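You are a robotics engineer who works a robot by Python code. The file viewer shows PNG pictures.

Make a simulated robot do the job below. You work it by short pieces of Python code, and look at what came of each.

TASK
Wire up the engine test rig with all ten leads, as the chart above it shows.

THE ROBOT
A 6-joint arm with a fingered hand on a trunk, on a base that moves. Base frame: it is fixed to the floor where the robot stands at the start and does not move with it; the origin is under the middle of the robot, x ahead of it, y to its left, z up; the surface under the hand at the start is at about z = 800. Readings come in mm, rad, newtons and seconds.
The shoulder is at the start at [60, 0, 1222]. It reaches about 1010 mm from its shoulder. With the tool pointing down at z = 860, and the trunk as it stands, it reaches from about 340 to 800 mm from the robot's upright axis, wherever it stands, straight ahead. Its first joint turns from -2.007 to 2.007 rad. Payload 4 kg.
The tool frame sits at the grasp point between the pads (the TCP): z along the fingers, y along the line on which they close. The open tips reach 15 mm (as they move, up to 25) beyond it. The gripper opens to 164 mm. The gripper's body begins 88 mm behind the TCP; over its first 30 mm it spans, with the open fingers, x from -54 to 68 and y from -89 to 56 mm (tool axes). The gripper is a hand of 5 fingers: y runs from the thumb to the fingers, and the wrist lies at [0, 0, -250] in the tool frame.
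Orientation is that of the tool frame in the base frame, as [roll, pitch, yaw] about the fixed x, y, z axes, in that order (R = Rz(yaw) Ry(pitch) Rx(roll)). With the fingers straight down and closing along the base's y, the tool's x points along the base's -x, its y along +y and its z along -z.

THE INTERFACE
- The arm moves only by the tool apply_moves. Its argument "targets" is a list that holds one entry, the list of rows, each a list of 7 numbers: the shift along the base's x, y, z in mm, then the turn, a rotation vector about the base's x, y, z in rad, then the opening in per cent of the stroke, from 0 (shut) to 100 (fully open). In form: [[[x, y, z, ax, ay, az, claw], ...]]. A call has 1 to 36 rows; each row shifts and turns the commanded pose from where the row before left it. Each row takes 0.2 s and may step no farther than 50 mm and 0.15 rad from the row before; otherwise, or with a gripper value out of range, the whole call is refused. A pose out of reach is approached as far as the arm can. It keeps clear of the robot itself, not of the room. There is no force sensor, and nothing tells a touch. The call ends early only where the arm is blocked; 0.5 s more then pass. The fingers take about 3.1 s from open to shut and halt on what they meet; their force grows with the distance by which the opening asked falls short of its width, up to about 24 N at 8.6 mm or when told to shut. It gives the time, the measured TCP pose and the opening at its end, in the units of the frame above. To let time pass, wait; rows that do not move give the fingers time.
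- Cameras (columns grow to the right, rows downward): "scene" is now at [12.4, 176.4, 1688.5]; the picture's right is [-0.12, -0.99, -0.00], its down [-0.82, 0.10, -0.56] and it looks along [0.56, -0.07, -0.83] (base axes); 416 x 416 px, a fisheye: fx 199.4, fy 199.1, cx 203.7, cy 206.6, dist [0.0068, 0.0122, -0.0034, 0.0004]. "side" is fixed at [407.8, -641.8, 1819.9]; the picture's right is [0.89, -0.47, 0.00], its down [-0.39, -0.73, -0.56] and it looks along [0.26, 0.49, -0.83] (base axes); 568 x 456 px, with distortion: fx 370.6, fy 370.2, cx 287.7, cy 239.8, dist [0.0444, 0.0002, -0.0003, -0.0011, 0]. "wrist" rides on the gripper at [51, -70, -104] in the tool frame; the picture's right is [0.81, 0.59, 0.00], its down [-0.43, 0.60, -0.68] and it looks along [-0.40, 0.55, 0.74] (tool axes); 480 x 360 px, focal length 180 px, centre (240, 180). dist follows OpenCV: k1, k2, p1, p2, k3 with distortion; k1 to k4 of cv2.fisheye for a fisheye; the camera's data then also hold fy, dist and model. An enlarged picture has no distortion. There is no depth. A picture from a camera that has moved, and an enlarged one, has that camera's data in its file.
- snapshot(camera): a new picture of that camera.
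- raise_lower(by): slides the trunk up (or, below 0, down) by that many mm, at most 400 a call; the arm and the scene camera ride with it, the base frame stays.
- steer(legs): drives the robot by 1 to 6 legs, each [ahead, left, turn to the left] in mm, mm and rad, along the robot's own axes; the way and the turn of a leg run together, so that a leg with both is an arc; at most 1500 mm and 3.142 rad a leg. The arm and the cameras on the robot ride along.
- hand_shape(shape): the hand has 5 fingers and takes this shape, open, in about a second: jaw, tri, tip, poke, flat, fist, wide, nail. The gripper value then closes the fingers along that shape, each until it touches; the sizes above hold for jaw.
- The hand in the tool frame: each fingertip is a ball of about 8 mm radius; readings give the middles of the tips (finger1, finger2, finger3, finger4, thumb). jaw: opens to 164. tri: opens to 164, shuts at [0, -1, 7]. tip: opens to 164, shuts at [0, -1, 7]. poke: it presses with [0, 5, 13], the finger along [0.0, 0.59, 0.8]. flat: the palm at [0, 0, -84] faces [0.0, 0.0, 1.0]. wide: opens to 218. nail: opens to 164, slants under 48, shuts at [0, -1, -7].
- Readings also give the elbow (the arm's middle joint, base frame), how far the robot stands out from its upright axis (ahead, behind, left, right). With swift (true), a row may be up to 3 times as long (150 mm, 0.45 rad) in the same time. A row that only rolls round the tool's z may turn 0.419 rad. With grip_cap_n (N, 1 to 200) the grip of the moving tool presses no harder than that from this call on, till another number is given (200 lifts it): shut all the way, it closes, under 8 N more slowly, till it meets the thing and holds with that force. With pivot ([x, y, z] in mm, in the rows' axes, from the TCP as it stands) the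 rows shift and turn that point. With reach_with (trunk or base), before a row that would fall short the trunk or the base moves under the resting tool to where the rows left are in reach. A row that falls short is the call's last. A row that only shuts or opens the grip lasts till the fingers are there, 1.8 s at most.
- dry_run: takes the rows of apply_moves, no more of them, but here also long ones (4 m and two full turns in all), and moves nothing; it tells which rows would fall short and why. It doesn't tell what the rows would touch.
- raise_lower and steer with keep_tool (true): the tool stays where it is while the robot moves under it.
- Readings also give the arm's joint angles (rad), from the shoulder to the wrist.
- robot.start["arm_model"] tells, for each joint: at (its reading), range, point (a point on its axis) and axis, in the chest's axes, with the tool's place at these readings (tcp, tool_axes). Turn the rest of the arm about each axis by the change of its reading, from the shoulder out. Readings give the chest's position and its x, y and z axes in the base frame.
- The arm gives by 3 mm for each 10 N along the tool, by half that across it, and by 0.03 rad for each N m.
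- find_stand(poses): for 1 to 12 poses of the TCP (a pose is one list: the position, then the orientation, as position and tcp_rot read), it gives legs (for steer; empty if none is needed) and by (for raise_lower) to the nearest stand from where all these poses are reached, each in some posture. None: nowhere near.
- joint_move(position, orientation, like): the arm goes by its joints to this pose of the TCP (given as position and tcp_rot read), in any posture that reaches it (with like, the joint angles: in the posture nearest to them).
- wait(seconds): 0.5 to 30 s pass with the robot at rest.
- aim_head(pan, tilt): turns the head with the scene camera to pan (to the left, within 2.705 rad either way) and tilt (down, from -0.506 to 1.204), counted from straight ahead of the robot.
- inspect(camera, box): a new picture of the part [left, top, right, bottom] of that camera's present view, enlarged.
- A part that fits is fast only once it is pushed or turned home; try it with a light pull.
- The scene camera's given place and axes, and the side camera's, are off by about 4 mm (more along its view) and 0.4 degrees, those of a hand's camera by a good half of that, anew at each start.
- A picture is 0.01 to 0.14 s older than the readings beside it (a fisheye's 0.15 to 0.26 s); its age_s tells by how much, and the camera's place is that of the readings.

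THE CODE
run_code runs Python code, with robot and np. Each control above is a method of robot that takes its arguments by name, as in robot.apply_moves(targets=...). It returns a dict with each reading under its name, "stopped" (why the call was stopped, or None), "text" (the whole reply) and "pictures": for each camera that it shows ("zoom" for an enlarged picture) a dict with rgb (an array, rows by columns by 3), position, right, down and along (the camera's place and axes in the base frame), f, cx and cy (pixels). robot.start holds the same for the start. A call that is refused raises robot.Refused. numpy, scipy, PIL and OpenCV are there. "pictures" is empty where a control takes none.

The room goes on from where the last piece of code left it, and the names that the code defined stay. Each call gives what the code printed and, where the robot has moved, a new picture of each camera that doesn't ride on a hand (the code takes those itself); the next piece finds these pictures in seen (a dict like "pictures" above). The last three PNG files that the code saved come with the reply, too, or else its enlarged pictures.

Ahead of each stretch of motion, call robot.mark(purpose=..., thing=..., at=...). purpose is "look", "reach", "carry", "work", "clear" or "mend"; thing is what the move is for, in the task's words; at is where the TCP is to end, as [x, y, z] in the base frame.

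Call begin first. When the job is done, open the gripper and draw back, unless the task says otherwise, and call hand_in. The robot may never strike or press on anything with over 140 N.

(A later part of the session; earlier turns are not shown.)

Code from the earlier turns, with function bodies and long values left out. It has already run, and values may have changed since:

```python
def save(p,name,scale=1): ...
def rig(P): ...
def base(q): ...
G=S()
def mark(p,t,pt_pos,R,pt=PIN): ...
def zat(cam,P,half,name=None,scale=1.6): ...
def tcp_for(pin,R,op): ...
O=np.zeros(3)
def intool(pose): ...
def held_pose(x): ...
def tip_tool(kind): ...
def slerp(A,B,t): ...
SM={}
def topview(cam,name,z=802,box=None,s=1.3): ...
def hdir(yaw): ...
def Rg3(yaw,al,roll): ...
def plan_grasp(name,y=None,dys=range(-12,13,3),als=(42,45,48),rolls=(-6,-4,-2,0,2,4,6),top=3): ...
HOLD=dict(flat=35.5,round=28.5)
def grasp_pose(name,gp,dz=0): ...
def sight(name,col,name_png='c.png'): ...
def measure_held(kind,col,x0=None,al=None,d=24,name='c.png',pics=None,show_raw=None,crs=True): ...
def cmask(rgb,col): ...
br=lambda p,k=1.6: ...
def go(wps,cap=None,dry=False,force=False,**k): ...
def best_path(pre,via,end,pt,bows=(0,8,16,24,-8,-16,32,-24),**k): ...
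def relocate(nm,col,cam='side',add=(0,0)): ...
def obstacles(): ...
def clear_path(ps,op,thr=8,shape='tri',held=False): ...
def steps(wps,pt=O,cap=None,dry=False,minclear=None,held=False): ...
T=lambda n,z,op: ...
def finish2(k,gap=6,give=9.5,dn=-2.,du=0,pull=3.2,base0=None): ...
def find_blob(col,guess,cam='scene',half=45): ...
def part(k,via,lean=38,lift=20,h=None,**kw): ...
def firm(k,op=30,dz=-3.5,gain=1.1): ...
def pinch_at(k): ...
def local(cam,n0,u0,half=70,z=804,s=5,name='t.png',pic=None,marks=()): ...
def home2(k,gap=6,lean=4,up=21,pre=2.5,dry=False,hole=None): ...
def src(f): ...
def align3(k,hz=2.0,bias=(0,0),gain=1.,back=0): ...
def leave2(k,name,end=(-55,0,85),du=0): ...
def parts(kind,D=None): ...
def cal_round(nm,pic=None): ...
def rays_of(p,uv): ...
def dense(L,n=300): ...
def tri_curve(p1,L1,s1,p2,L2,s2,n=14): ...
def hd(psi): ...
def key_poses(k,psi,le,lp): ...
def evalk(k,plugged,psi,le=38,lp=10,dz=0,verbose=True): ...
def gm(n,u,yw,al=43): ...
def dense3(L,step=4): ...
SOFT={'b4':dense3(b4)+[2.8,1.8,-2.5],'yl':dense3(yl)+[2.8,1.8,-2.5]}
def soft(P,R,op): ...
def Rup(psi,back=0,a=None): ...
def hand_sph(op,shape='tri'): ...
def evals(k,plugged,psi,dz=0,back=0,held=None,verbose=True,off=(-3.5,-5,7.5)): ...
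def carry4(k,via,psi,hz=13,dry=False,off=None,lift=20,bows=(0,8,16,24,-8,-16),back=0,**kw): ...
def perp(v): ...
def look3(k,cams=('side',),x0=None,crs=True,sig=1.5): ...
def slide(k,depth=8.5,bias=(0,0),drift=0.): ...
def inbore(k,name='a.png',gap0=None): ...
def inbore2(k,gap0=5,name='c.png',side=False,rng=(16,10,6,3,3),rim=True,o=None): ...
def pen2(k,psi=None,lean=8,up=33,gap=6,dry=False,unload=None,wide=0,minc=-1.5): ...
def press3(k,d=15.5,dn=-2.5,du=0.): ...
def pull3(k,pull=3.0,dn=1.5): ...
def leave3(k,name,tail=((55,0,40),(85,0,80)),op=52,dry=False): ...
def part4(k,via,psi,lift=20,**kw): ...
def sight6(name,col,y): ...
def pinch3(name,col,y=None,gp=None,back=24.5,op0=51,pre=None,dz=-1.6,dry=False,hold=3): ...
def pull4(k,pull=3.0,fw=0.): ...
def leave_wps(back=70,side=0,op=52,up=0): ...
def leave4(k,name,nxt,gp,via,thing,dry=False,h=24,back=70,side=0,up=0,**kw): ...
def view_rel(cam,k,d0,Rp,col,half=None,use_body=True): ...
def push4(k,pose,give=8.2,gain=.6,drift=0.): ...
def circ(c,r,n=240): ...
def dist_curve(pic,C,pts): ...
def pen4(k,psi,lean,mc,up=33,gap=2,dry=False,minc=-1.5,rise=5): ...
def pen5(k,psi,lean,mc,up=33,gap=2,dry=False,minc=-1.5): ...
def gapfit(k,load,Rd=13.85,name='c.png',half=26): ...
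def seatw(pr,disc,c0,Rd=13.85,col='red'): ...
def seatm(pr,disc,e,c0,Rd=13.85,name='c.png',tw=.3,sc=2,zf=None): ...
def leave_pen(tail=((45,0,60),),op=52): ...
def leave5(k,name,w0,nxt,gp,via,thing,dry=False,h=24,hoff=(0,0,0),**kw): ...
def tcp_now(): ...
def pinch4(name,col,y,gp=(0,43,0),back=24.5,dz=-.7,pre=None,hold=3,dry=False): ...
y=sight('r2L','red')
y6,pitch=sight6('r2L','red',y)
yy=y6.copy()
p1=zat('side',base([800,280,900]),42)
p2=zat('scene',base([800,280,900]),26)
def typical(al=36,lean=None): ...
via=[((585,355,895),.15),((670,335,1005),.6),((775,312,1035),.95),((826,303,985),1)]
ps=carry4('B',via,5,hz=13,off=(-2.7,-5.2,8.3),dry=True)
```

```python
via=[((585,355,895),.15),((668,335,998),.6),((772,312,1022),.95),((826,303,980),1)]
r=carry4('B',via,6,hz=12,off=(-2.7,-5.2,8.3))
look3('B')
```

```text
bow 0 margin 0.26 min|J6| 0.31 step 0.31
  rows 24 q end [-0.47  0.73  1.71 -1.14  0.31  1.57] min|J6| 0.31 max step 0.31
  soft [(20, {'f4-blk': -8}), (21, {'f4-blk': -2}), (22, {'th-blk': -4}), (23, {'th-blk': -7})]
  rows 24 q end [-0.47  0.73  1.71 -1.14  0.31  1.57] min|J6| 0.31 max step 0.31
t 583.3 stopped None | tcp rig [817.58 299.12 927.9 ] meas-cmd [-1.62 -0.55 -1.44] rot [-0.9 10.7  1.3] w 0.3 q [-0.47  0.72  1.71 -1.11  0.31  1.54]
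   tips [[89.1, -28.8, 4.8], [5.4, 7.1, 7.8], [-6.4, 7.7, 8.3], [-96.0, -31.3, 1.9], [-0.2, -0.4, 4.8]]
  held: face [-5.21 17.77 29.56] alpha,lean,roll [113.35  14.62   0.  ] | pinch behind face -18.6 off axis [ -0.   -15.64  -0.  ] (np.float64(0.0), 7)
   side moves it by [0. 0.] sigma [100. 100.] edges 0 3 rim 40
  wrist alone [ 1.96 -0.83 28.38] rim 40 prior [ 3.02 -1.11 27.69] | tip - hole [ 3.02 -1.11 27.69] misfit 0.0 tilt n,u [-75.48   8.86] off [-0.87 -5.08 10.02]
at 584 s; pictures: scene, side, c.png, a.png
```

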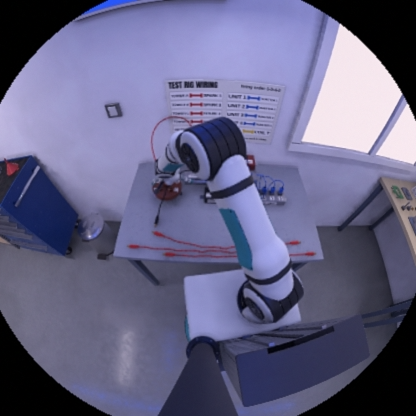

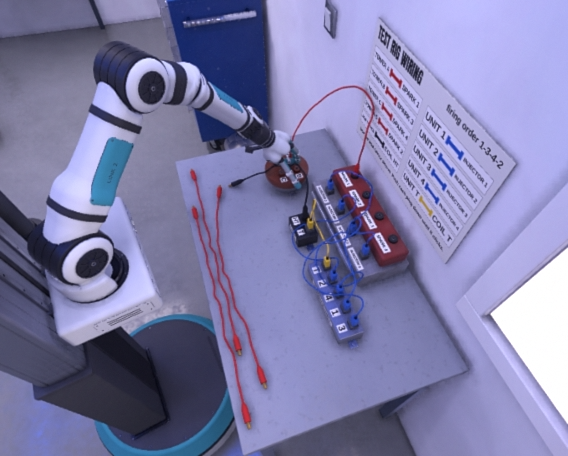

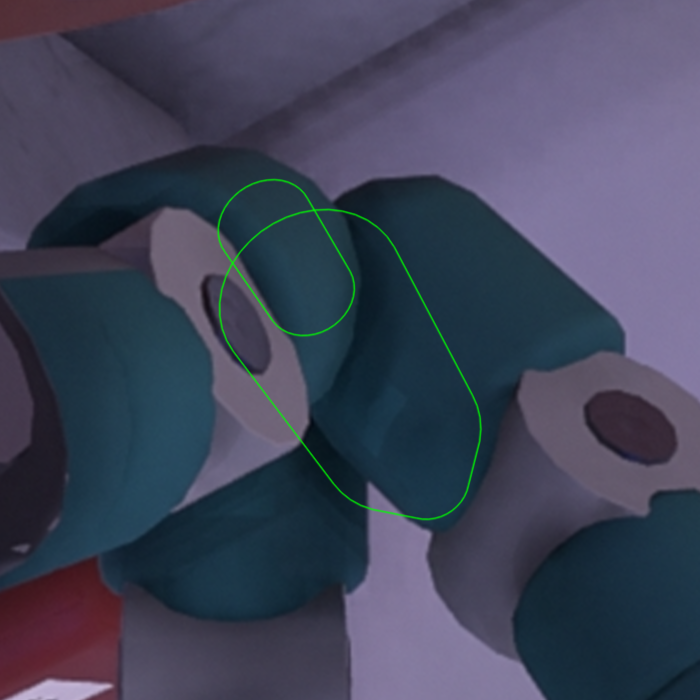

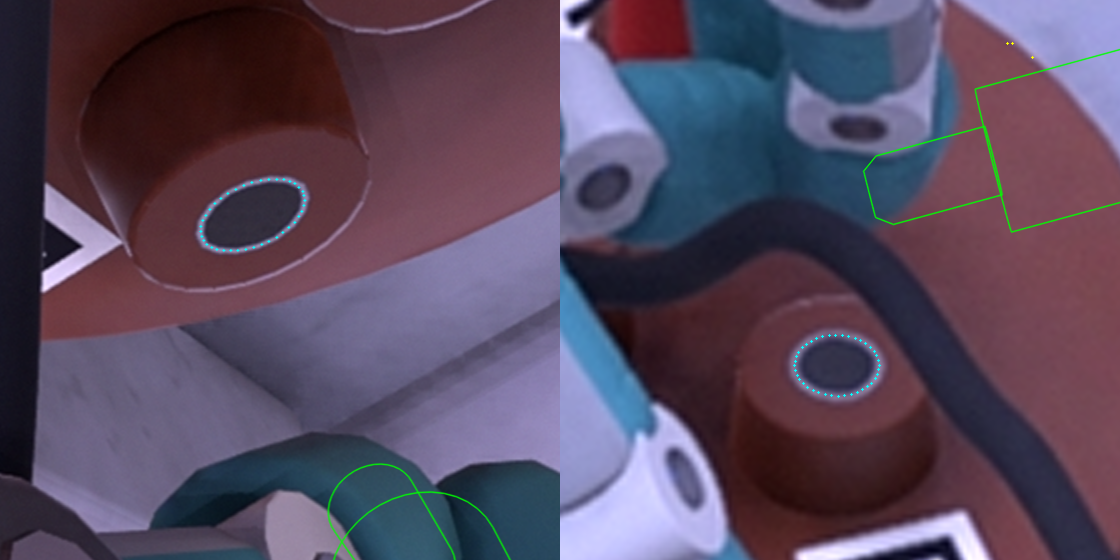

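```python
G.lying['r2L']=(563,366,np.radians(72),'round'); y=relocate('r2L','red'); 
import linecache
ks=sorted([k for k in linecache.cache if k.startswith('code')],key=lambda s:int(s[4:]))
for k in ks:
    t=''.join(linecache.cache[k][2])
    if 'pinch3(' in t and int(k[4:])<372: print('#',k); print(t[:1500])
for l in G.log:
    if 490<l[0]<540: print(l[0],rig(l[3]).round(1),(rig(l[1]-l[3])).round(1),l[5][[1,2,4]].round(1).tolist(),l[5][0][0])
```

```text
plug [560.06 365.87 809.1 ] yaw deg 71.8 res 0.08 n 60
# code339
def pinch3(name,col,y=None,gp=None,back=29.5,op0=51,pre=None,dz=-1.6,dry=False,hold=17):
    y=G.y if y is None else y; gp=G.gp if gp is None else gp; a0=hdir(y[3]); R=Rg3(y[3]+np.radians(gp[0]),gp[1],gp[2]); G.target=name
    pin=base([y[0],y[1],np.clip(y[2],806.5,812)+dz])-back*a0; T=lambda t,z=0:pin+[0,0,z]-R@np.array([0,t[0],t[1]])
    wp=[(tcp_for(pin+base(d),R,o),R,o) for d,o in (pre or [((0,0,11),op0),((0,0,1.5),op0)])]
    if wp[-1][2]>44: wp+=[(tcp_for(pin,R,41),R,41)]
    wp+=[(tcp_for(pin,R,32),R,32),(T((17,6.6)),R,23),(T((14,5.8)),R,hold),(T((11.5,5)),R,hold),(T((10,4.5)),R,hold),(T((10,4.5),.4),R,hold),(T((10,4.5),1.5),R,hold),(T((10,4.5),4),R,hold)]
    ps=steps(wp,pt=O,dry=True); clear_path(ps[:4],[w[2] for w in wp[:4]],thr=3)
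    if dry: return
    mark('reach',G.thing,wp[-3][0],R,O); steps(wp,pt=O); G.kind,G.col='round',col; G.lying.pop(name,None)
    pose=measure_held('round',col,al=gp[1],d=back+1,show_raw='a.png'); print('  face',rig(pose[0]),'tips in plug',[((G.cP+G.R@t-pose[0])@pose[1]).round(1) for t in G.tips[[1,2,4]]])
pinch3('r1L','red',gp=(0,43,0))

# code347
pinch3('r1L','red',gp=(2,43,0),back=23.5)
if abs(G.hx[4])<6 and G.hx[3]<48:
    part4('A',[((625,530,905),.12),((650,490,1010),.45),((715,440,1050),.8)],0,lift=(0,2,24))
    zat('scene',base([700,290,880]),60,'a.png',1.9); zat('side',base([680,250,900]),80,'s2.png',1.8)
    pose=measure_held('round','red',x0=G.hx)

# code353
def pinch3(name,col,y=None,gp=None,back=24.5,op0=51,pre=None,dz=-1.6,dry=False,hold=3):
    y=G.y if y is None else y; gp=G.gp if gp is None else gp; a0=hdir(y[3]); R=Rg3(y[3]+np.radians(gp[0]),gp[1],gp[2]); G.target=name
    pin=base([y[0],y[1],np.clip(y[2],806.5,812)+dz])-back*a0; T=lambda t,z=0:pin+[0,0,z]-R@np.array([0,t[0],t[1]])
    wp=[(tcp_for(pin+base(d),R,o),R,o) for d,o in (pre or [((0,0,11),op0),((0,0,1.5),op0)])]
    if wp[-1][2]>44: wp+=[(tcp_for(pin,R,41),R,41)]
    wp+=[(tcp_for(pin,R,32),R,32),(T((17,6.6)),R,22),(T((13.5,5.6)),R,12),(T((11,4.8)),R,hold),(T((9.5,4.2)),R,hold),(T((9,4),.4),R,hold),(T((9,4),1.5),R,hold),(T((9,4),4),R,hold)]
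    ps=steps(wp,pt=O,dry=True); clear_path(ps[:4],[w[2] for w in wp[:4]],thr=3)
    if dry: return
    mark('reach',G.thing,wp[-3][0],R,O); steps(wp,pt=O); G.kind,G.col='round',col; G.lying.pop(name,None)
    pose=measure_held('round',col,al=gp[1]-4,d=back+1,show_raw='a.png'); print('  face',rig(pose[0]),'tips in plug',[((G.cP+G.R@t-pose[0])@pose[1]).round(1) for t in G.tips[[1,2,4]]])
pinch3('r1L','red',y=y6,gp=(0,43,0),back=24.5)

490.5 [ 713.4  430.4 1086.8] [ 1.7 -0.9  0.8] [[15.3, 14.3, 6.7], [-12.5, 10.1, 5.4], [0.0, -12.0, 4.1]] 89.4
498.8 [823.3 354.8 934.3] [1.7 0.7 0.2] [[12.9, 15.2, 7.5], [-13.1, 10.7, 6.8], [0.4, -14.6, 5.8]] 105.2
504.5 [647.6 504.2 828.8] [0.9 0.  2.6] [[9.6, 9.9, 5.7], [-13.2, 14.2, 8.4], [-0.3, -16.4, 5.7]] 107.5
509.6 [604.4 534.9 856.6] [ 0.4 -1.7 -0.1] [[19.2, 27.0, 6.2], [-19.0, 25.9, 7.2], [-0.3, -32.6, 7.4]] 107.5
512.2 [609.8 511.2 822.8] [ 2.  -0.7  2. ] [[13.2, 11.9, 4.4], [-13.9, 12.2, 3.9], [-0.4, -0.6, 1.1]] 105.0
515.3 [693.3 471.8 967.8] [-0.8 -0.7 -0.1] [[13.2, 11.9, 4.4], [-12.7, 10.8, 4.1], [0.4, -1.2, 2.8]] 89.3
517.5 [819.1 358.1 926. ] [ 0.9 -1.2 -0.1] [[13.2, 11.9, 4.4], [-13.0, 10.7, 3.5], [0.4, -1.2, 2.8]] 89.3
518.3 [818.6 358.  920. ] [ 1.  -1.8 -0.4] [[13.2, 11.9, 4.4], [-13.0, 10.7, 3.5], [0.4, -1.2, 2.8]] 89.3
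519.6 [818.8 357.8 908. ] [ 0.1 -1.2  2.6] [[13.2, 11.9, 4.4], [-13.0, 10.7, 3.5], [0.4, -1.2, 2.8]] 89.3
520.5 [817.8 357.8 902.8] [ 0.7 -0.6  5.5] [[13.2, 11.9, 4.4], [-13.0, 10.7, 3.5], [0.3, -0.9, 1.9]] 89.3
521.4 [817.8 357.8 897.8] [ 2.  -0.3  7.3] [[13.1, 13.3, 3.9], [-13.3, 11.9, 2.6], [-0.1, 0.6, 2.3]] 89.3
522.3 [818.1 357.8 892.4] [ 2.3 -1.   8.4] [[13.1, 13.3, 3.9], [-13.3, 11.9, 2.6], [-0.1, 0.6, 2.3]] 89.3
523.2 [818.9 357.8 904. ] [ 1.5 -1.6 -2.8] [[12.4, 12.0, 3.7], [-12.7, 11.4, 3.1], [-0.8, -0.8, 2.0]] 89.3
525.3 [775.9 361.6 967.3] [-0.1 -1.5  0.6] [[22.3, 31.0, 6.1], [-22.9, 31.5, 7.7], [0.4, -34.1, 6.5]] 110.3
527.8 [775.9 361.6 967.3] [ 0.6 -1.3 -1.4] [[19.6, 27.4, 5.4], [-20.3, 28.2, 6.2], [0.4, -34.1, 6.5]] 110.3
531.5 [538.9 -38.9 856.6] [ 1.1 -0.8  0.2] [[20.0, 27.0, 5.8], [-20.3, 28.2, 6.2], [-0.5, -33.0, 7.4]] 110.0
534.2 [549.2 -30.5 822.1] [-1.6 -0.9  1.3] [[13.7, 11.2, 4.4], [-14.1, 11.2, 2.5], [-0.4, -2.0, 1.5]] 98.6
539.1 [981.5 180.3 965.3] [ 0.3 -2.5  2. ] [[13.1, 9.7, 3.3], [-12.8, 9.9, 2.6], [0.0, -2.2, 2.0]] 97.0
at 586 s; pictures: c.png
```

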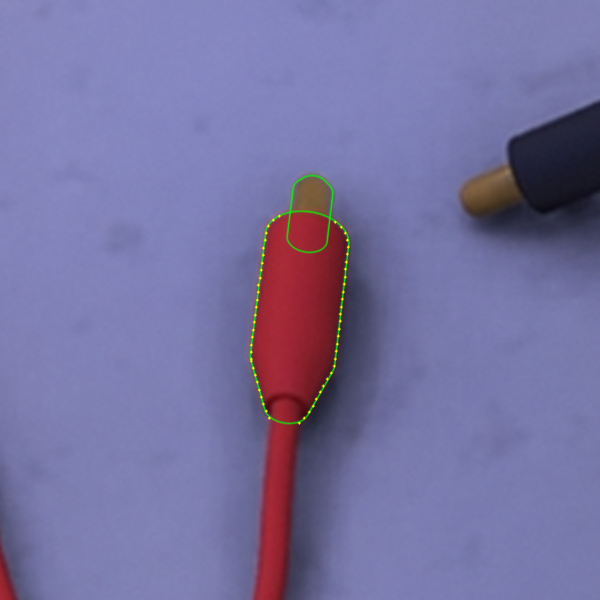

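```python
G.lying['r2L']=(562.5,366.5,np.radians(71.8),'round'); G.target='r2L'; gp=(0,44,0); G.gp=gp; pin,R=grasp_pose('r2L',gp); R0=G.cR
pre=[(G.cP+base([-1,0,40]),R0,G.open),(G.cP+base([-14,2,85]),slerp(R0,R,.02),20)]
wp=best_path(pre,[(base(p),s) for p,s in [((745,312,1045),.12),((660,325,1010),.5),((590,342,925),.9)]],[(tcp_for(pin+[0,0,22],R,51),R,51)],O)
ps=go(wp,pt=O,dry=True); clear_path(ps,51,thr=4); print([(i,s) for i,s in enumerate(soft(P,R_,40) for P,R_ in ps) if s])
mark('mend',G.thing,wp[-1][0],R,O); go(wp,pt=O)
y=sight('r2L','red')
```

```text
bow 0 margin 0.29 min|J6| 0.33 step 0.27
  rows 24 q end [-0.53  0.71  2.28  2.48  0.67  0.14] min|J6| 0.33 max step 0.27
[(0, {'th-blk': -9}), (1, {'f4-blk': 4})]
  rows 24 q end [-0.53  0.71  2.28  2.48  0.67  0.14] min|J6| 0.33 max step 0.27
t 591.9 stopped None | tcp rig [559.5  356.24 855.1 ] meas-cmd [ 0.34 -0.08  0.74] rot [ 4.6 -7.8  5.3] w 51.5 q [-0.53  0.7   2.28  2.48  0.68  0.13]
   tips [[111.8, -36.0, -8.6], [19.0, 26.8, 5.7], [-19.2, 27.6, 5.9], [-113.6, -37.2, -10.7], [-0.9, -33.2, 5.8]]
  plug [563.56 364.9  808.63] yaw deg 71.8 res 0.1 n 139
at 592 s; pictures: scene, side, a.png, c.png
```

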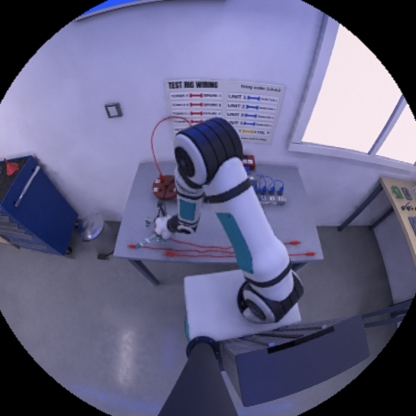

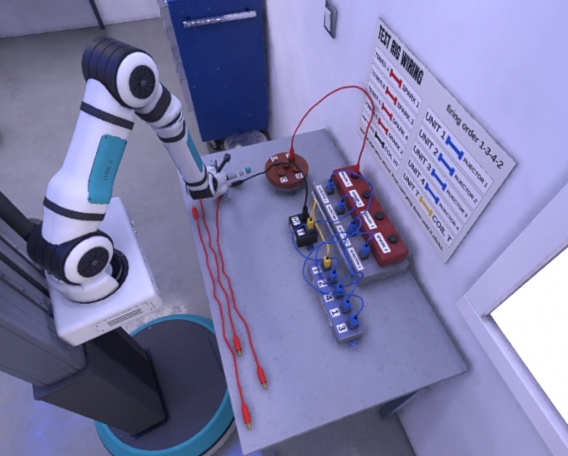

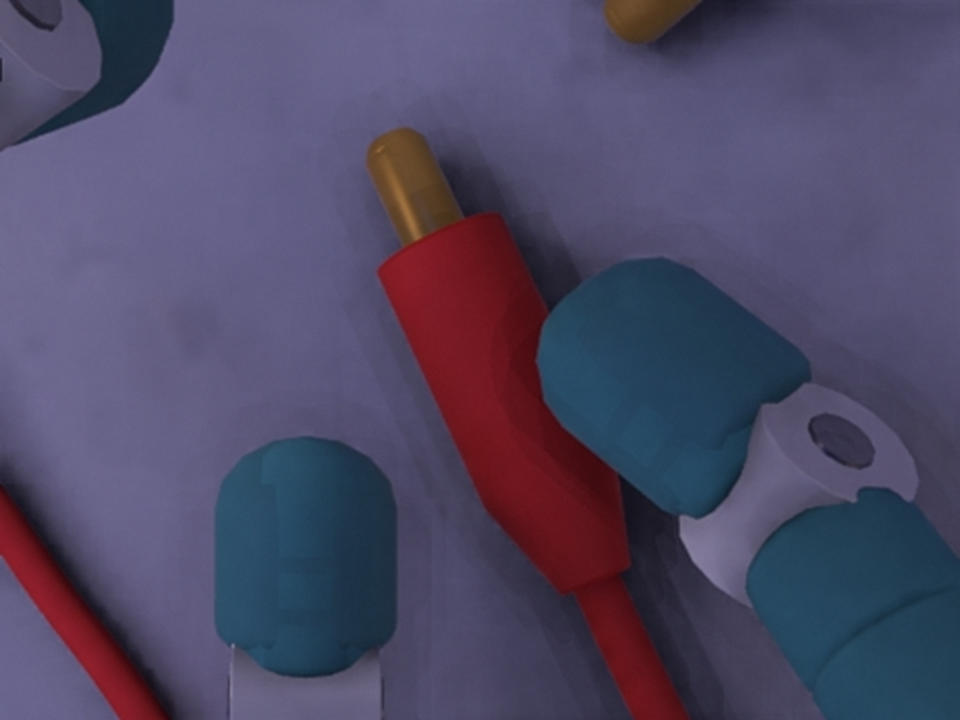

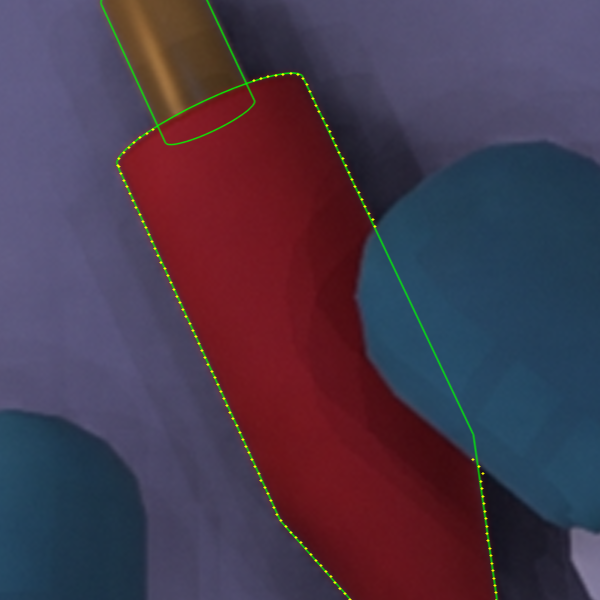

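```python
def held_report(pose): print('  face',rig(pose[0]),'tips in plug',[((G.cP+G.R@t-pose[0])@pose[1]).round(1) for t in G.tips[[1,2,4]]])
def pinch5(name,col,y,gp=(0,44,0),back=24.5,dz=-1.6,pre=None,cap=10,lift=(2,5,9,14),dry=False):
    a0=hdir(y[3]); R=Rg3(y[3]+np.radians(gp[0]),gp[1],gp[2]); G.target=name
    pin=base([y[0],y[1],np.clip(y[2],806.5,812)+dz])-back*a0; T=lambda t,z=0:pin+[0,0,z]-R@np.array([0,t[0],t[1]])
    wp=[(tcp_for(pin+base(d),R,o),R,o) for d,o in (pre or [((0,0,11),51),((0,0,1.5),51)])]
    wp+=[(tcp_for(pin,R,41),R,41),(tcp_for(pin,R,32),R,32),(T((17,6.6)),R,22),(T((14,5.7)),R,12),(T((12,5)),R,3),(T((11,4.7)),R,3),(T((11,4.7)),R,3)]+[(T((11,4.7),z),R,3) for z in lift]
    ps=steps(wp,pt=O,dry=True); clear_path(ps[:4],[w[2] for w in wp[:4]],thr=3)
    if dry: return
    mark('reach',G.thing,wp[8][0],R,O); steps(wp,pt=O,cap=cap); G.kind,G.col='round',col; G.lying.pop(name,None)
    pose=measure_held('round',col,al=gp[1]-4,d=back+1,show_raw='a.png'); held_report(pose); return pose
y6,pitch=sight6('r2L','red',y); yy=y6.copy(); yy[2]=808.7
pose=pinch5('r2L','red',yy)
```

```text
face [563.56 364.97 808.69] yaw 71.7 pitch 0.5 axis height at the pinch 808.5 (np.float64(0.13), 211)
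  near: {'f3-table': (-2.1, 3), 'f2-table': (-2.1, 3)}
t 595.0 stopped None | tcp rig [557.34 344.77 833.1 ] meas-cmd [ 0.13 -0.98  0.82] rot [ 4.5 -7.8  6.9] w 15.5 q [-0.51  0.77  2.28  2.49  0.73  0.07]
   tips [[100.8, -33.4, -1.2], [14.3, 15.8, 5.5], [-14.4, 15.2, 4.6], [-101.9, -32.8, -1.8], [0.1, -0.2, 2.5]]
  held: face [ 1.37 -2.79 23.28] alpha,lean,roll [42.89  1.02 -0.14] | pinch behind face 25.8 off axis [-0.96  0.99  0.  ] (np.float64(0.15), 244)
  face [564.36 363.17 818.25] tips in plug [array([ 13.4,   1.6, -25.4]), array([-15.3,   0.4, -26.2]), array([ -0.9, -12.2, -17. ])]
at 595 s; pictures: scene, side, a.png, c.png
```

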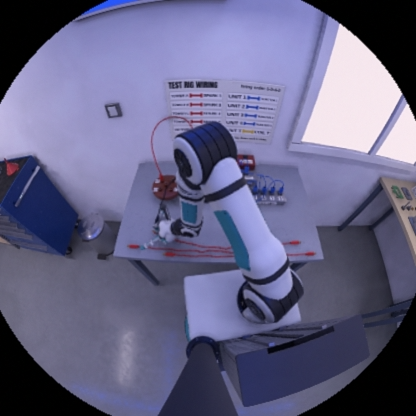

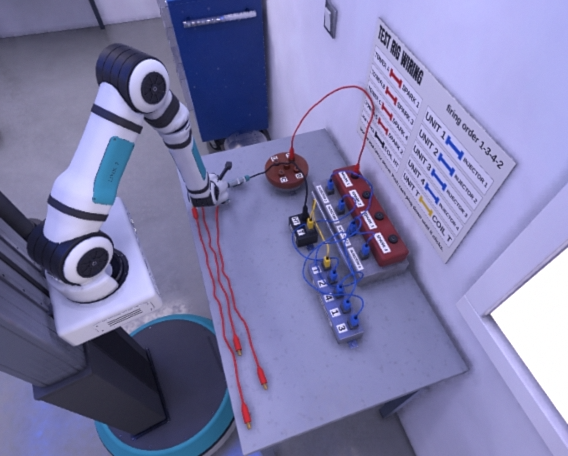

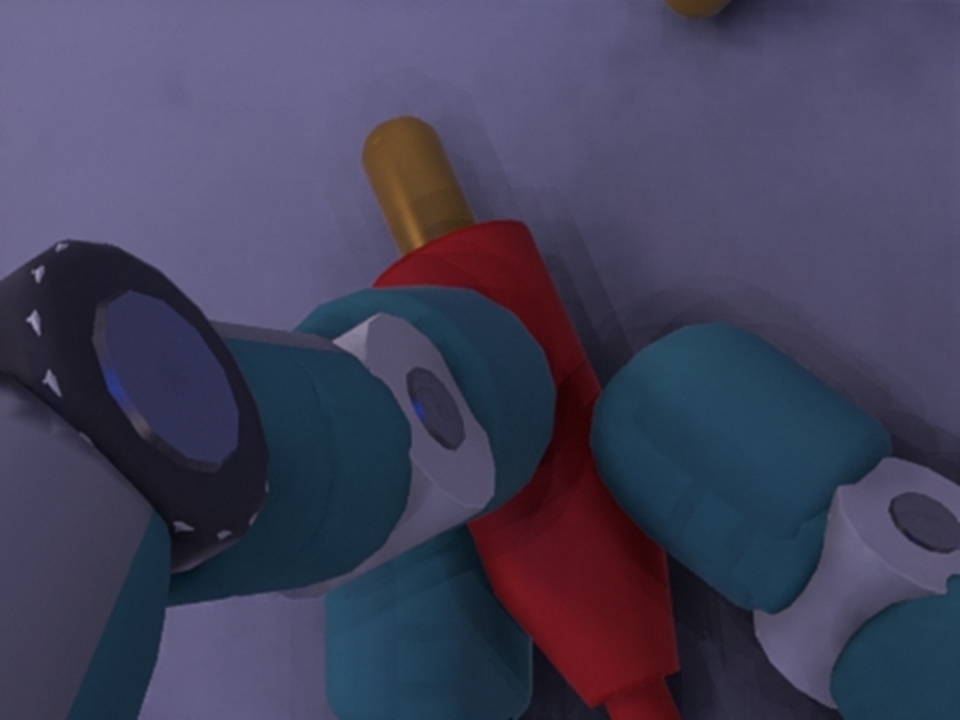

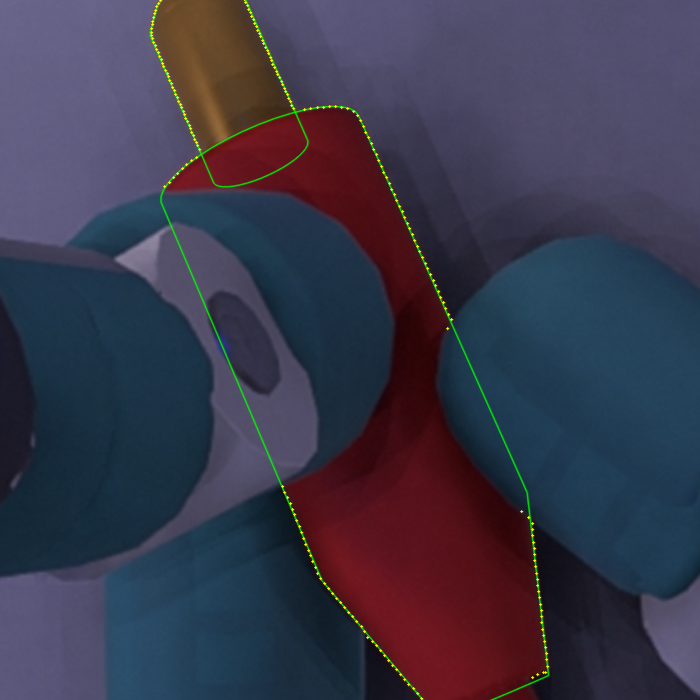

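```python
mark('carry',G.thing,base(SM['B']+[-2.7,-5.2,8.3]),Rup(6),tip_tool('round'))
steps([(G.cP+[0,0,z],G.cR,3) for z in (.5,1,1.5,2,2.5)],pt=O,cap=17)
pose=measure_held('round','red',x0=G.hx,show_raw='a.png'); held_report(pose)
```

```text
t 596.3 stopped None | tcp rig [557.13 343.53 835.6 ] meas-cmd [-0.08 -2.22  0.82] rot [ 4.5 -7.8  6.9] w 14.9 q [-0.51  0.76  2.28  2.49  0.73  0.08]
   tips [[89.6, -28.7, 5.5], [14.7, 13.9, 4.8], [-12.6, 13.5, 5.0], [-89.6, -29.2, 4.9], [0.1, 2.1, 0.6]]
  held: face [ 1.32 -2.03 23.59] alpha,lean,roll [40.94  0.96 -0.05] | pinch behind face 24.4 off axis [ 0.14 -0.36  0.  ] (np.float64(0.14), 231)
  face [564.23 362.9  819.99] tips in plug [array([ 13.8,  -0.3, -24.4]), array([-13.5,  -0.5, -24.4]), array([ -0.9, -11.9, -20.1])]
at 596 s; pictures: scene, side, a.png, c.png
```

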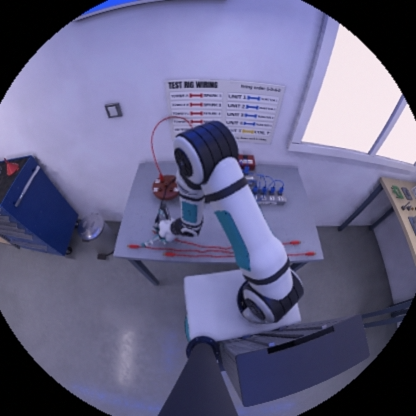

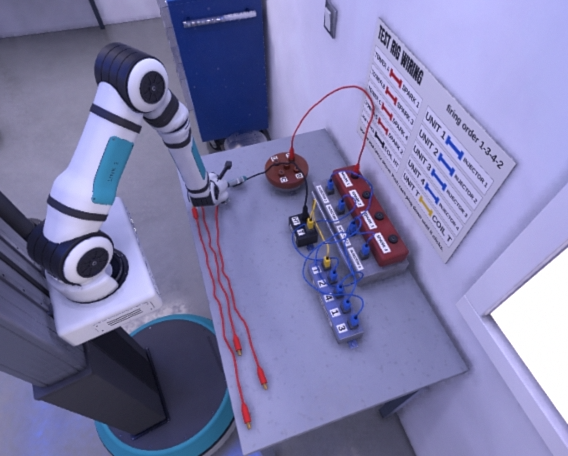

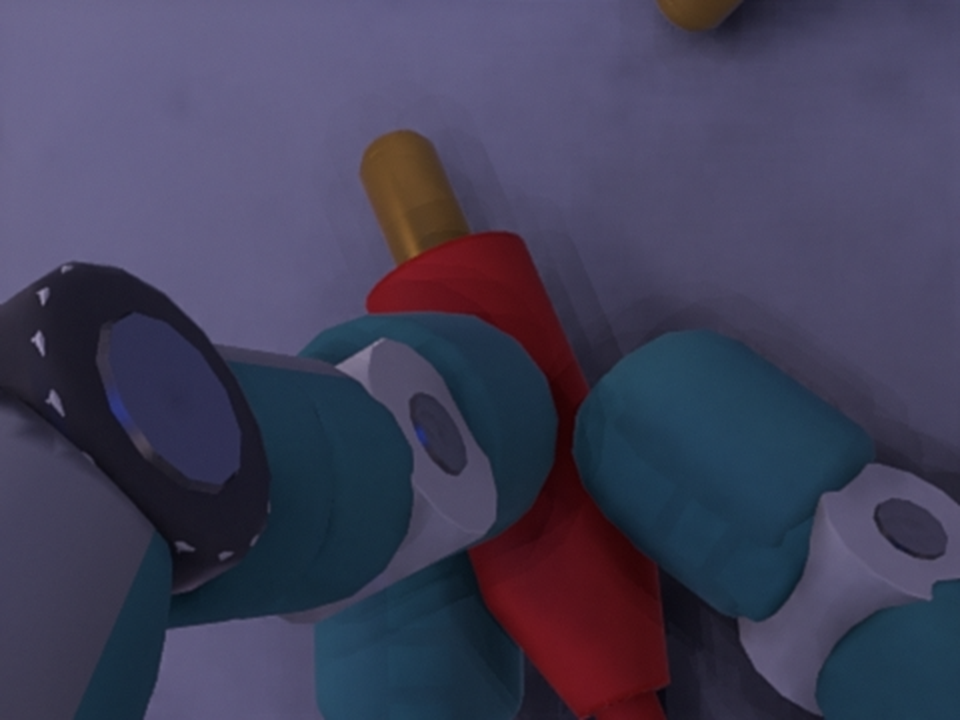

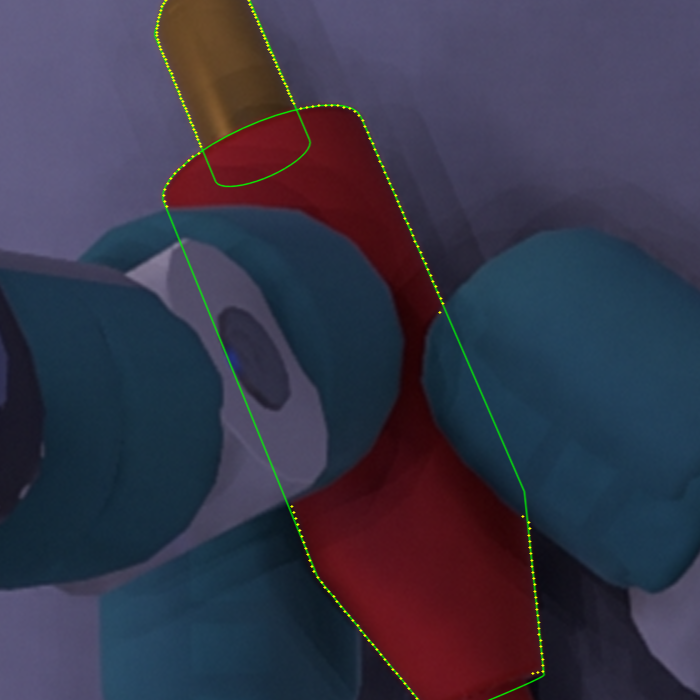

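```python
for psi in (-20,-12,-5,0,5,10,20,30,45): evals('B',[],psi)
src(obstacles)
```

```text
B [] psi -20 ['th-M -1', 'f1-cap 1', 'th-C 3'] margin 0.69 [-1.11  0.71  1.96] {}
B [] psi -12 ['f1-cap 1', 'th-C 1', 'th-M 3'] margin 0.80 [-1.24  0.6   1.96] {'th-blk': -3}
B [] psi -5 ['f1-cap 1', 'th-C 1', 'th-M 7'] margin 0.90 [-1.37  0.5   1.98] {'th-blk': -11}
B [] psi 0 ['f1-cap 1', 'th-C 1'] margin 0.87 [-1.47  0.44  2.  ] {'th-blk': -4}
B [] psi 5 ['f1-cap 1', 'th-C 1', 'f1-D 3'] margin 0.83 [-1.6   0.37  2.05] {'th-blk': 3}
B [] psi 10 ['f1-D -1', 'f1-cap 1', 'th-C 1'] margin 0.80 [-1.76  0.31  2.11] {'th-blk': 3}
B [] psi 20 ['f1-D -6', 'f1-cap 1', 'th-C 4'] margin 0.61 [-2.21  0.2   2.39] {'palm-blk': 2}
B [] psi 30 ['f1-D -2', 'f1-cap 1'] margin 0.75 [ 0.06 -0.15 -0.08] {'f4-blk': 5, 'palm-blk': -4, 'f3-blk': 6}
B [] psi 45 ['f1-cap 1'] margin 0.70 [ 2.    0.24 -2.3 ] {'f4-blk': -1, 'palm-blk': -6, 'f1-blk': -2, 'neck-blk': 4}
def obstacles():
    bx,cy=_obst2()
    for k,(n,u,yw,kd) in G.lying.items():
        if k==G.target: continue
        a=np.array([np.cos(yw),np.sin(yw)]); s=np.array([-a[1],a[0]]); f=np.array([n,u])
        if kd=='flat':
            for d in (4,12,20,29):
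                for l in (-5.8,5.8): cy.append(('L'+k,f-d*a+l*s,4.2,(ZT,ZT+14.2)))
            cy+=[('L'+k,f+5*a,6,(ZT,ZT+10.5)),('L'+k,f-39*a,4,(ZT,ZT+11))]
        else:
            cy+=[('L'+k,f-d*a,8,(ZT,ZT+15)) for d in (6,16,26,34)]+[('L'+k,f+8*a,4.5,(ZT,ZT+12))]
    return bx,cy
at 596 s; pictures: none, as the robot has not moved
```

```python
via=[((585,355,895),.15),((668,335,998),.6),((772,312,1022),.95),((826,303,980),1)]
r=carry4('B',via,3,hz=11,off=(-2.3,-5.2,8.6),lift=14)
look3('B')
```

```text
bow -8 margin 0.28 min|J6| 0.37 step 0.33
  rows 24 q end [-0.51  0.75  1.73 -1.44  0.4   1.91] min|J6| 0.37 max step 0.33
  soft [(20, {'f4-blk': -8}), (21, {'f4-blk': 4}), (22, {'th-blk': -6}), (23, {'th-blk': -8})]
  rows 24 q end [-0.51  0.75  1.73 -1.44  0.4   1.91] min|J6| 0.37 max step 0.33
t 601.8 stopped None | tcp rig [818.9  297.81 928.5 ] meas-cmd [ 0.37 -1.78  0.13] rot [-6.5  5.6  3.4] w 0.0 q [-0.51  0.74  1.74 -1.43  0.4   1.89]
   tips [[112.9, -37.5, -10.8], [6.1, 5.1, 10.9], [-5.6, 6.4, 11.1], [-113.0, -37.2, -11.3], [0.1, -4.7, 8.5]]
  held: face [ 0.77 37.43 10.44] alpha,lean,roll [43.77 -1.34  0.  ] | pinch behind face -22.3 off axis [ -0.   -22.49  -0.  ] (np.float64(0.0), 7)
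   side moves it by [0. 0.] sigma [100. 100.] edges 0 0 rim 40
  wrist alone [21.93 -0.75 46.96] rim 40 prior [21.09 -0.49 47.44] | tip - hole [21.09 -0.49 47.44] misfit 0.0 tilt n,u [-3.01 -2.83] off [-2.93 -4.05  7.78]
at 603 s; pictures: scene, side, c.png, a.png
```

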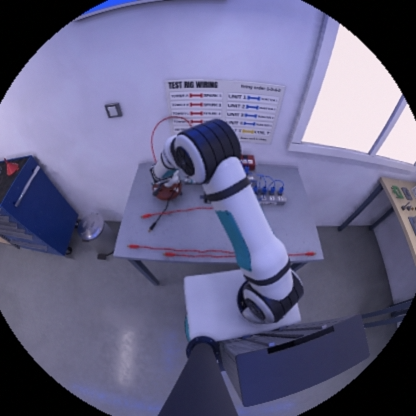

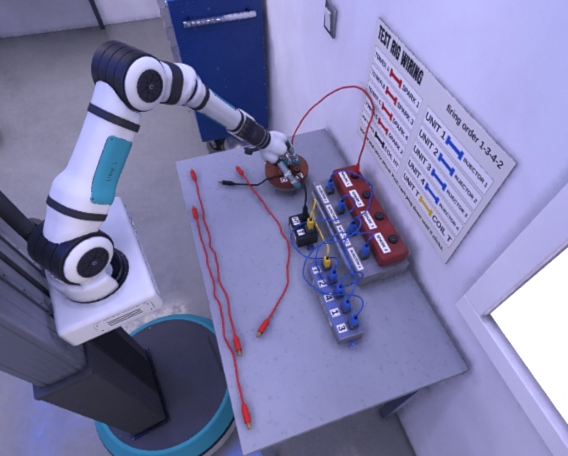

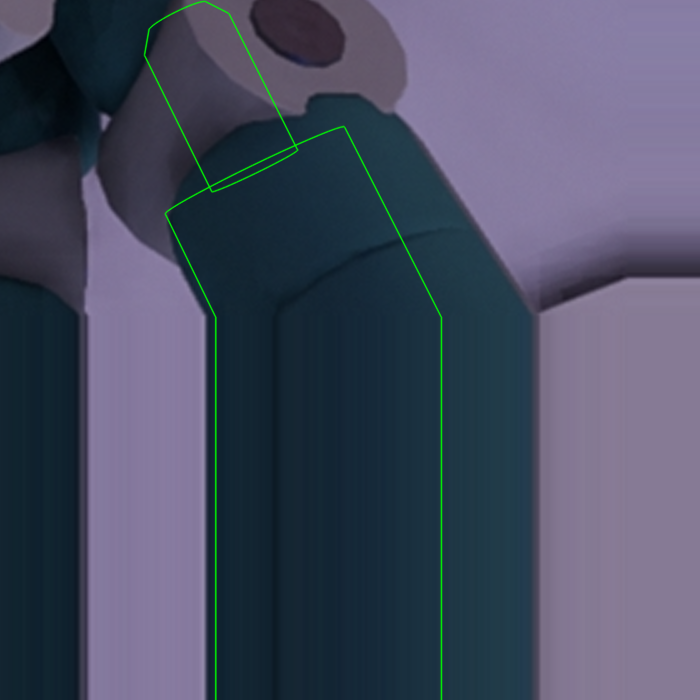

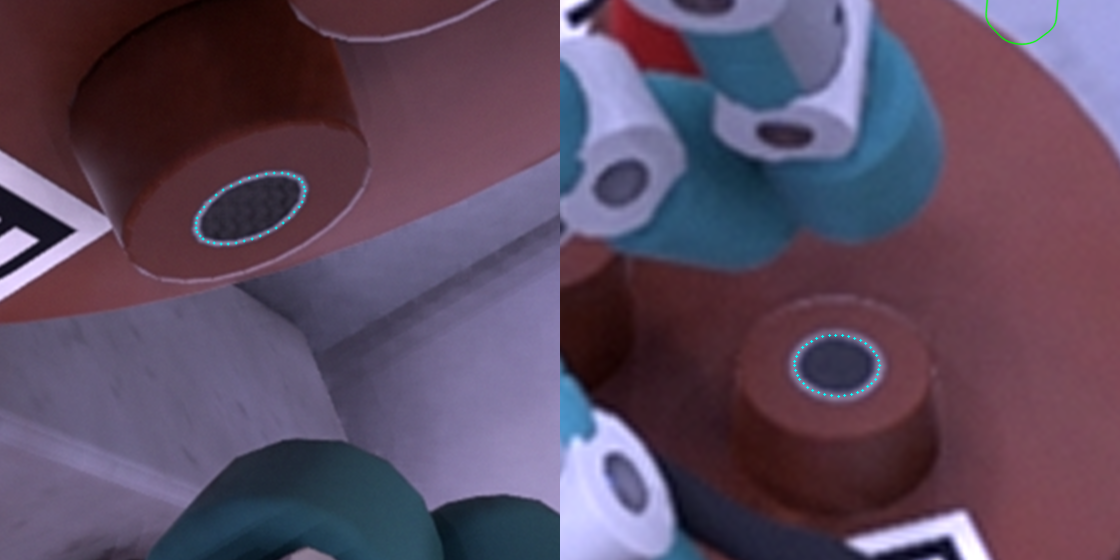

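```python
topview('side','t.png'); p1=zat('side',base([690,350,830]),45); save(br(p1,1.3),'s.png',2); p2=zat('scene',base([680,340,830]),30); save(br(p2,1.3),'a.png',2.4)
```

```text
at 609 s; pictures: t.png, s.png, a.png
```

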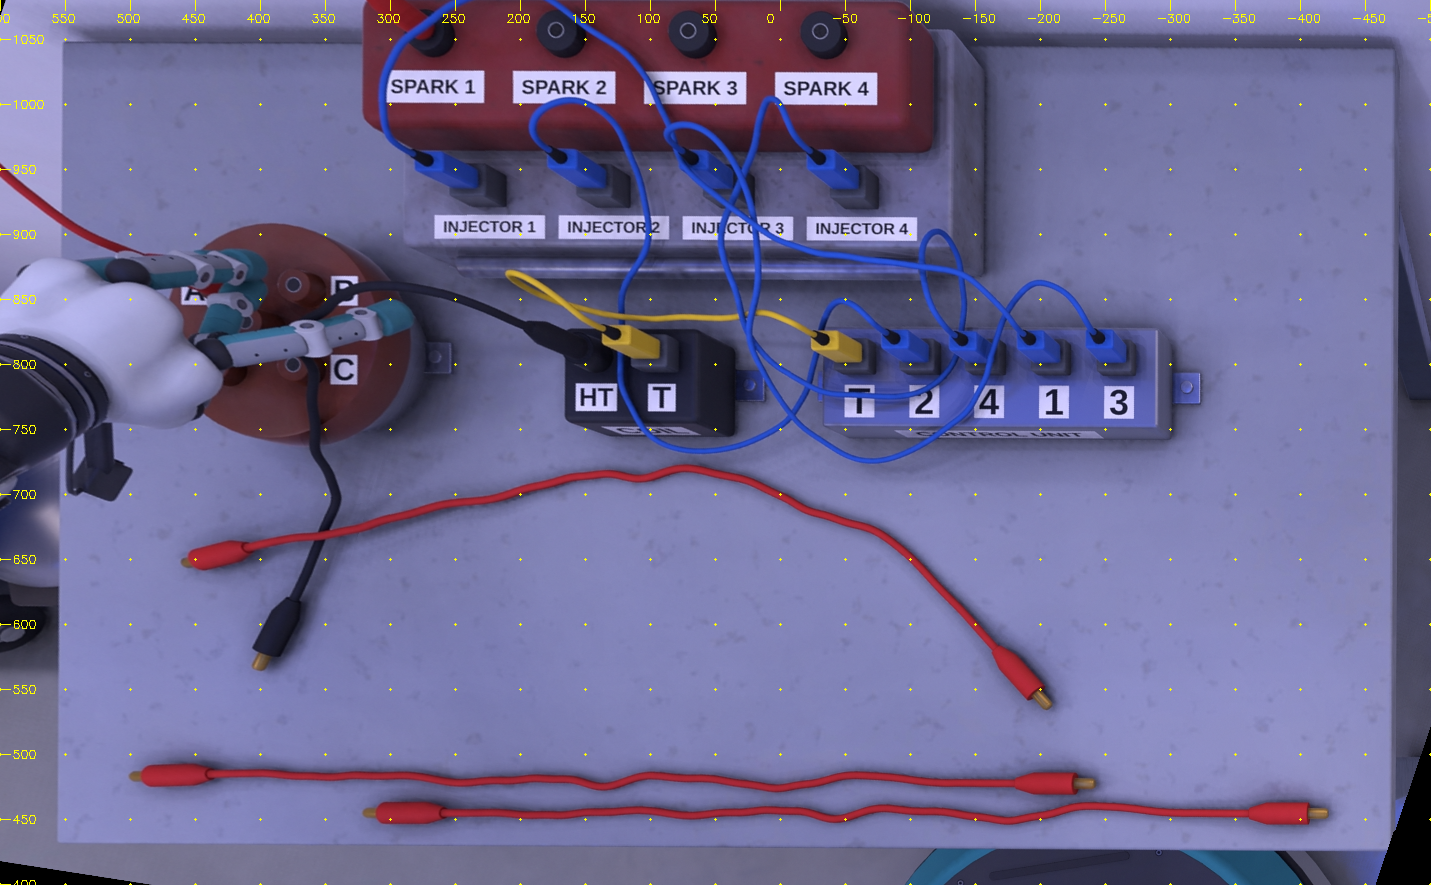

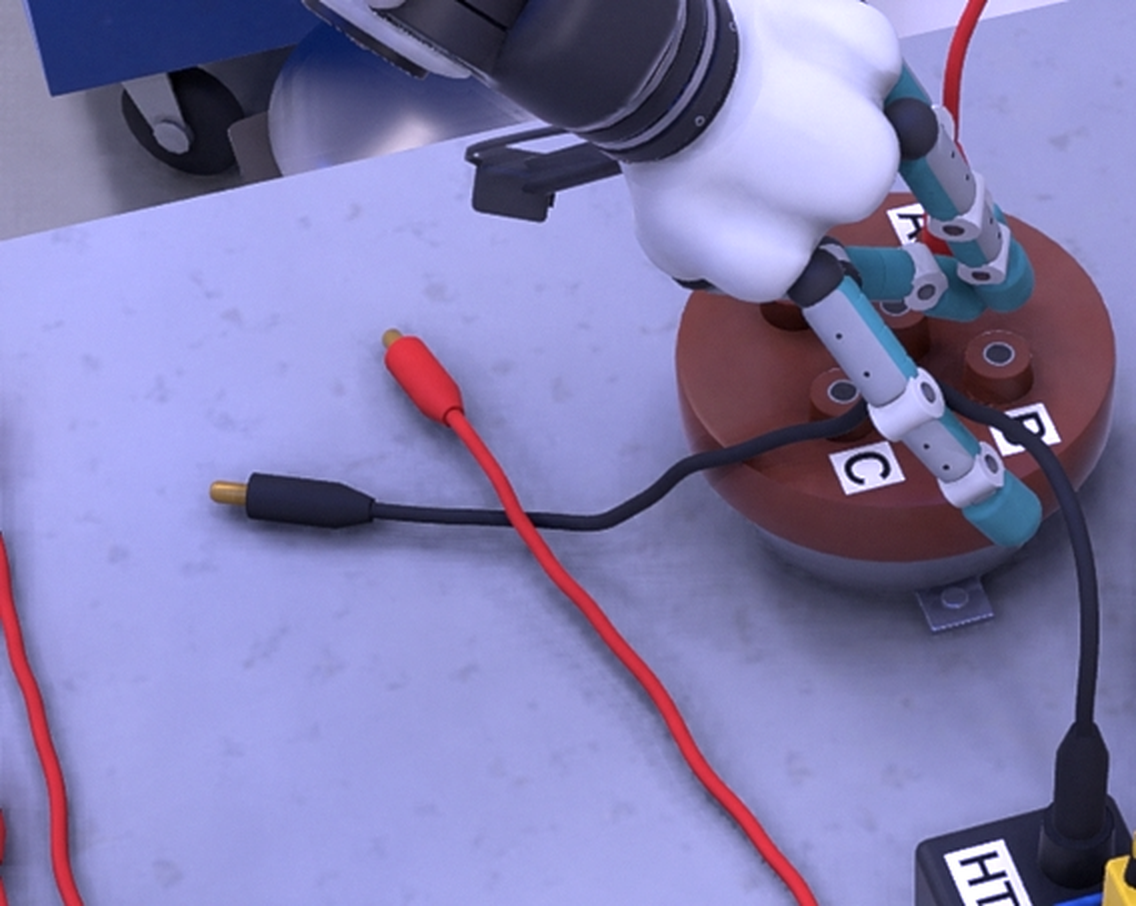

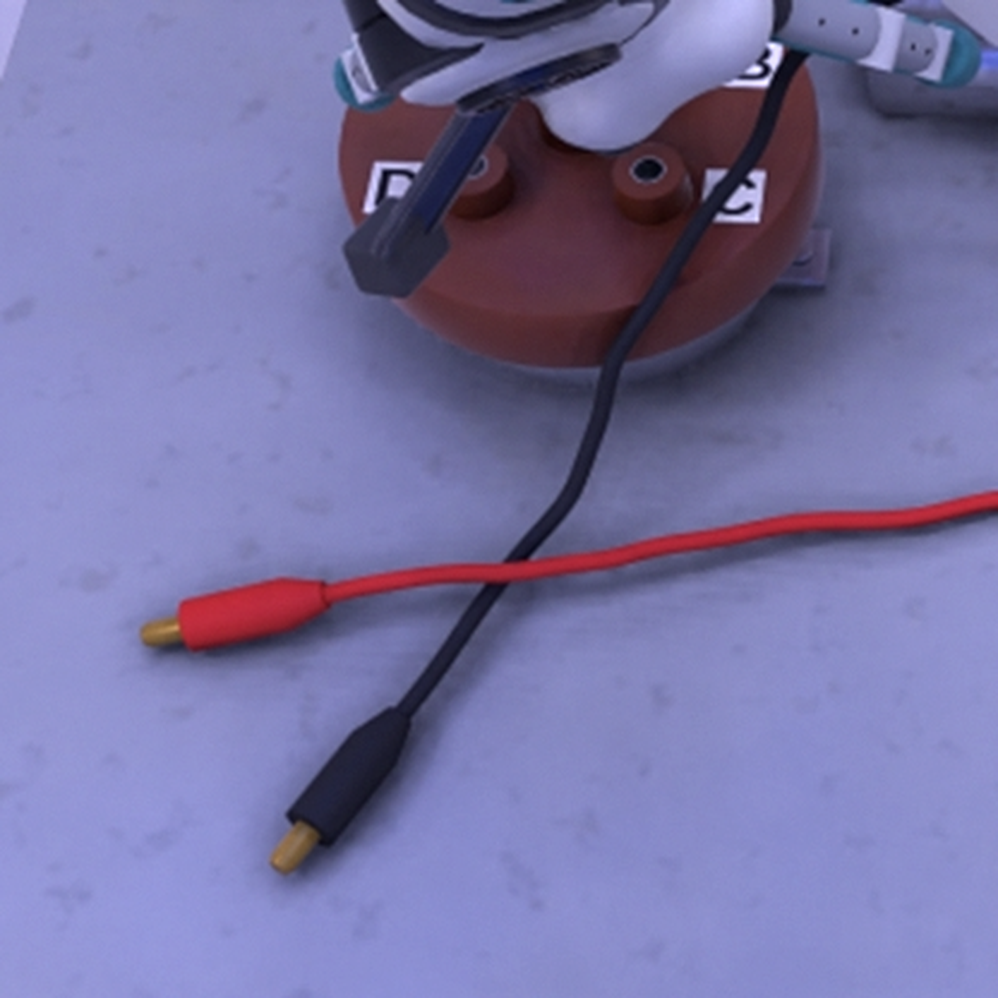

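```python
L1=[(375,508),(450,515),(520,519),(600,522),(645,497),(690,464),(740,452),(790,435),(850,425),(868,405)]
L2=[(405,712),(450,645),(510,560),(570,495),(597,430),(612,365),(650,305),(690,240),(740,165),(775,100)]
X=tri_curve(p1,L1,2,p2,L2,2.4,n=14); print(X.round(0))
G.lying['r2L']=(649,446,np.radians(103),'round'); y=relocate('r2L','red'); 
G.lying['r2R']=(548,-195,np.radians(-130),'round'); relocate('r2R','red')
G.lying['kL']=(578,397,np.radians(153),'round'); yk=relocate('kL','black'); print(G.lying)
```

```text
[[619. 367. 811.   0.]
 [633. 362. 809.   0.]
 [646. 358. 807.   0.]
 [660. 351. 807.   0.]
 [673. 344. 809.   0.]
 [685. 331. 817.   0.]
 [697. 323. 825.   0.]
 [709. 317. 837.   0.]
 [720. 312. 851.   0.]
 [731. 301. 865.   0.]
 [742. 290. 877.   0.]
 [753. 279. 890.   0.]
 [765. 271. 898.   0.]
 [772. 261. 916.   0.]]
  plug [647.93 441.8  809.1 ] yaw deg 103.7 res 0.3 n 58
  plug [ 545.55 -200.67  809.1 ] yaw deg -137.8 res 0.06 n 86
Traceback (most recent call last):
  File "code427", line 6, in <module>
    G.lying['kL']=(578,397,np.radians(153),'round'); yk=relocate('kL','black'); print(G.lying)
                                                        ~~~~~~~~^^^^^^^^^^^^^^
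  File "code153", line 3, in relocate
    y=locate(kd,col,c,yw,shifted(zat(cam,base([*c,803]),38),DW),free=(0,1,3)); G.lying[nm]=(y[0]+add[0],y[1]+add[1],y[3],kd); return y
  File "code59", line 47, in locate
    zc=ZC[kind]; b=blobs(pic,col,zc,c)[0]; d=b[1]*np.sign(b[1]@[np.cos(yaw),np.sin(yaw)]); f=b[0]+d*(16.4 if kind=='flat' else 20)
                   ~~~~~^^^^^^^^^^^^^^
  File "code35", line 14, in blobs
    im=ortho([pic],z,c[0]-half,c[0]+half,c[1]-half,c[1]+half,s); m=cmask(im,col)&(im.sum(2)>0)
                                                                   ~~~~~~~~~~~~~^^~~~~~~~~~~~~
TypeError: unsupported operand type(s) for &: 'NoneType' and 'bool'
at 613 s; pictures: c.png
```

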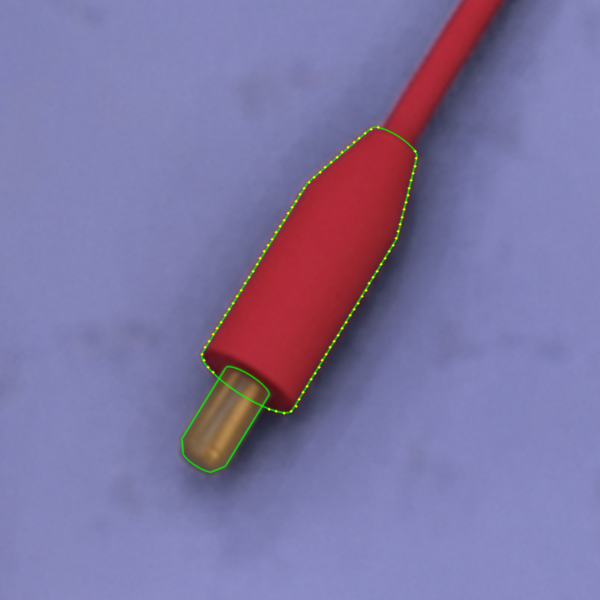

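```python
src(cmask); print(HOLD)
G.lying['kL']=(578,397,np.radians(153),'round')
G.lying['r2L']=(650.5,442,np.radians(103.7),'round'); G.target='r2L'; gp=(0,49,0); G.gp=gp; pin,R=grasp_pose('r2L',gp); R0=G.cR
plan_grasp('r2L',als=(43,49),dys=(0,),rolls=(0,))
pre=[(G.cP+base([-3,0,40]),R0,G.open),(G.cP+base([-22,6,80]),slerp(R0,R,.03),20)]
wp=best_path(pre,[(base(p),s) for p,s in [((745,335,1025),.17),((690,385,985),.55),((660,420,920),.92)]],[(tcp_for(pin+[0,0,24],R,51),R,51)],O)
ps=go(wp,pt=O,dry=True); clear_path(ps,51,thr=6); print(np.array([rig(P) for P,R_ in ps]).round(0)[::2])
```

```text
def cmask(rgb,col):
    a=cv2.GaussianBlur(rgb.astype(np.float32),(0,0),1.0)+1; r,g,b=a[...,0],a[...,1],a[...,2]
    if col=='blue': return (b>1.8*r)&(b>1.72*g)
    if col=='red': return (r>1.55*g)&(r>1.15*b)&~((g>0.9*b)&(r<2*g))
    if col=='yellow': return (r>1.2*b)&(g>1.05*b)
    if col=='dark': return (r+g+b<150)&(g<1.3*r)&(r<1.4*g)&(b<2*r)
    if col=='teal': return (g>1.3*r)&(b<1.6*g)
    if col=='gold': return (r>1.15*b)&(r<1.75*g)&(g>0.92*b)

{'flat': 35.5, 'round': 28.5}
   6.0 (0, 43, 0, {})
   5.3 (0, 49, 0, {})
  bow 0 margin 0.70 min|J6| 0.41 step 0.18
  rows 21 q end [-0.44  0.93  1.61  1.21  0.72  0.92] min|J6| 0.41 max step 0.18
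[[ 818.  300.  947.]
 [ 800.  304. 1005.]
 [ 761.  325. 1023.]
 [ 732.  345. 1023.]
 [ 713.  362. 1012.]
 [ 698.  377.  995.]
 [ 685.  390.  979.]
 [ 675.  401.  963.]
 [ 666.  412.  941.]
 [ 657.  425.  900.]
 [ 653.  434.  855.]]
at 613 s; pictures: none, as the robot has not moved
```

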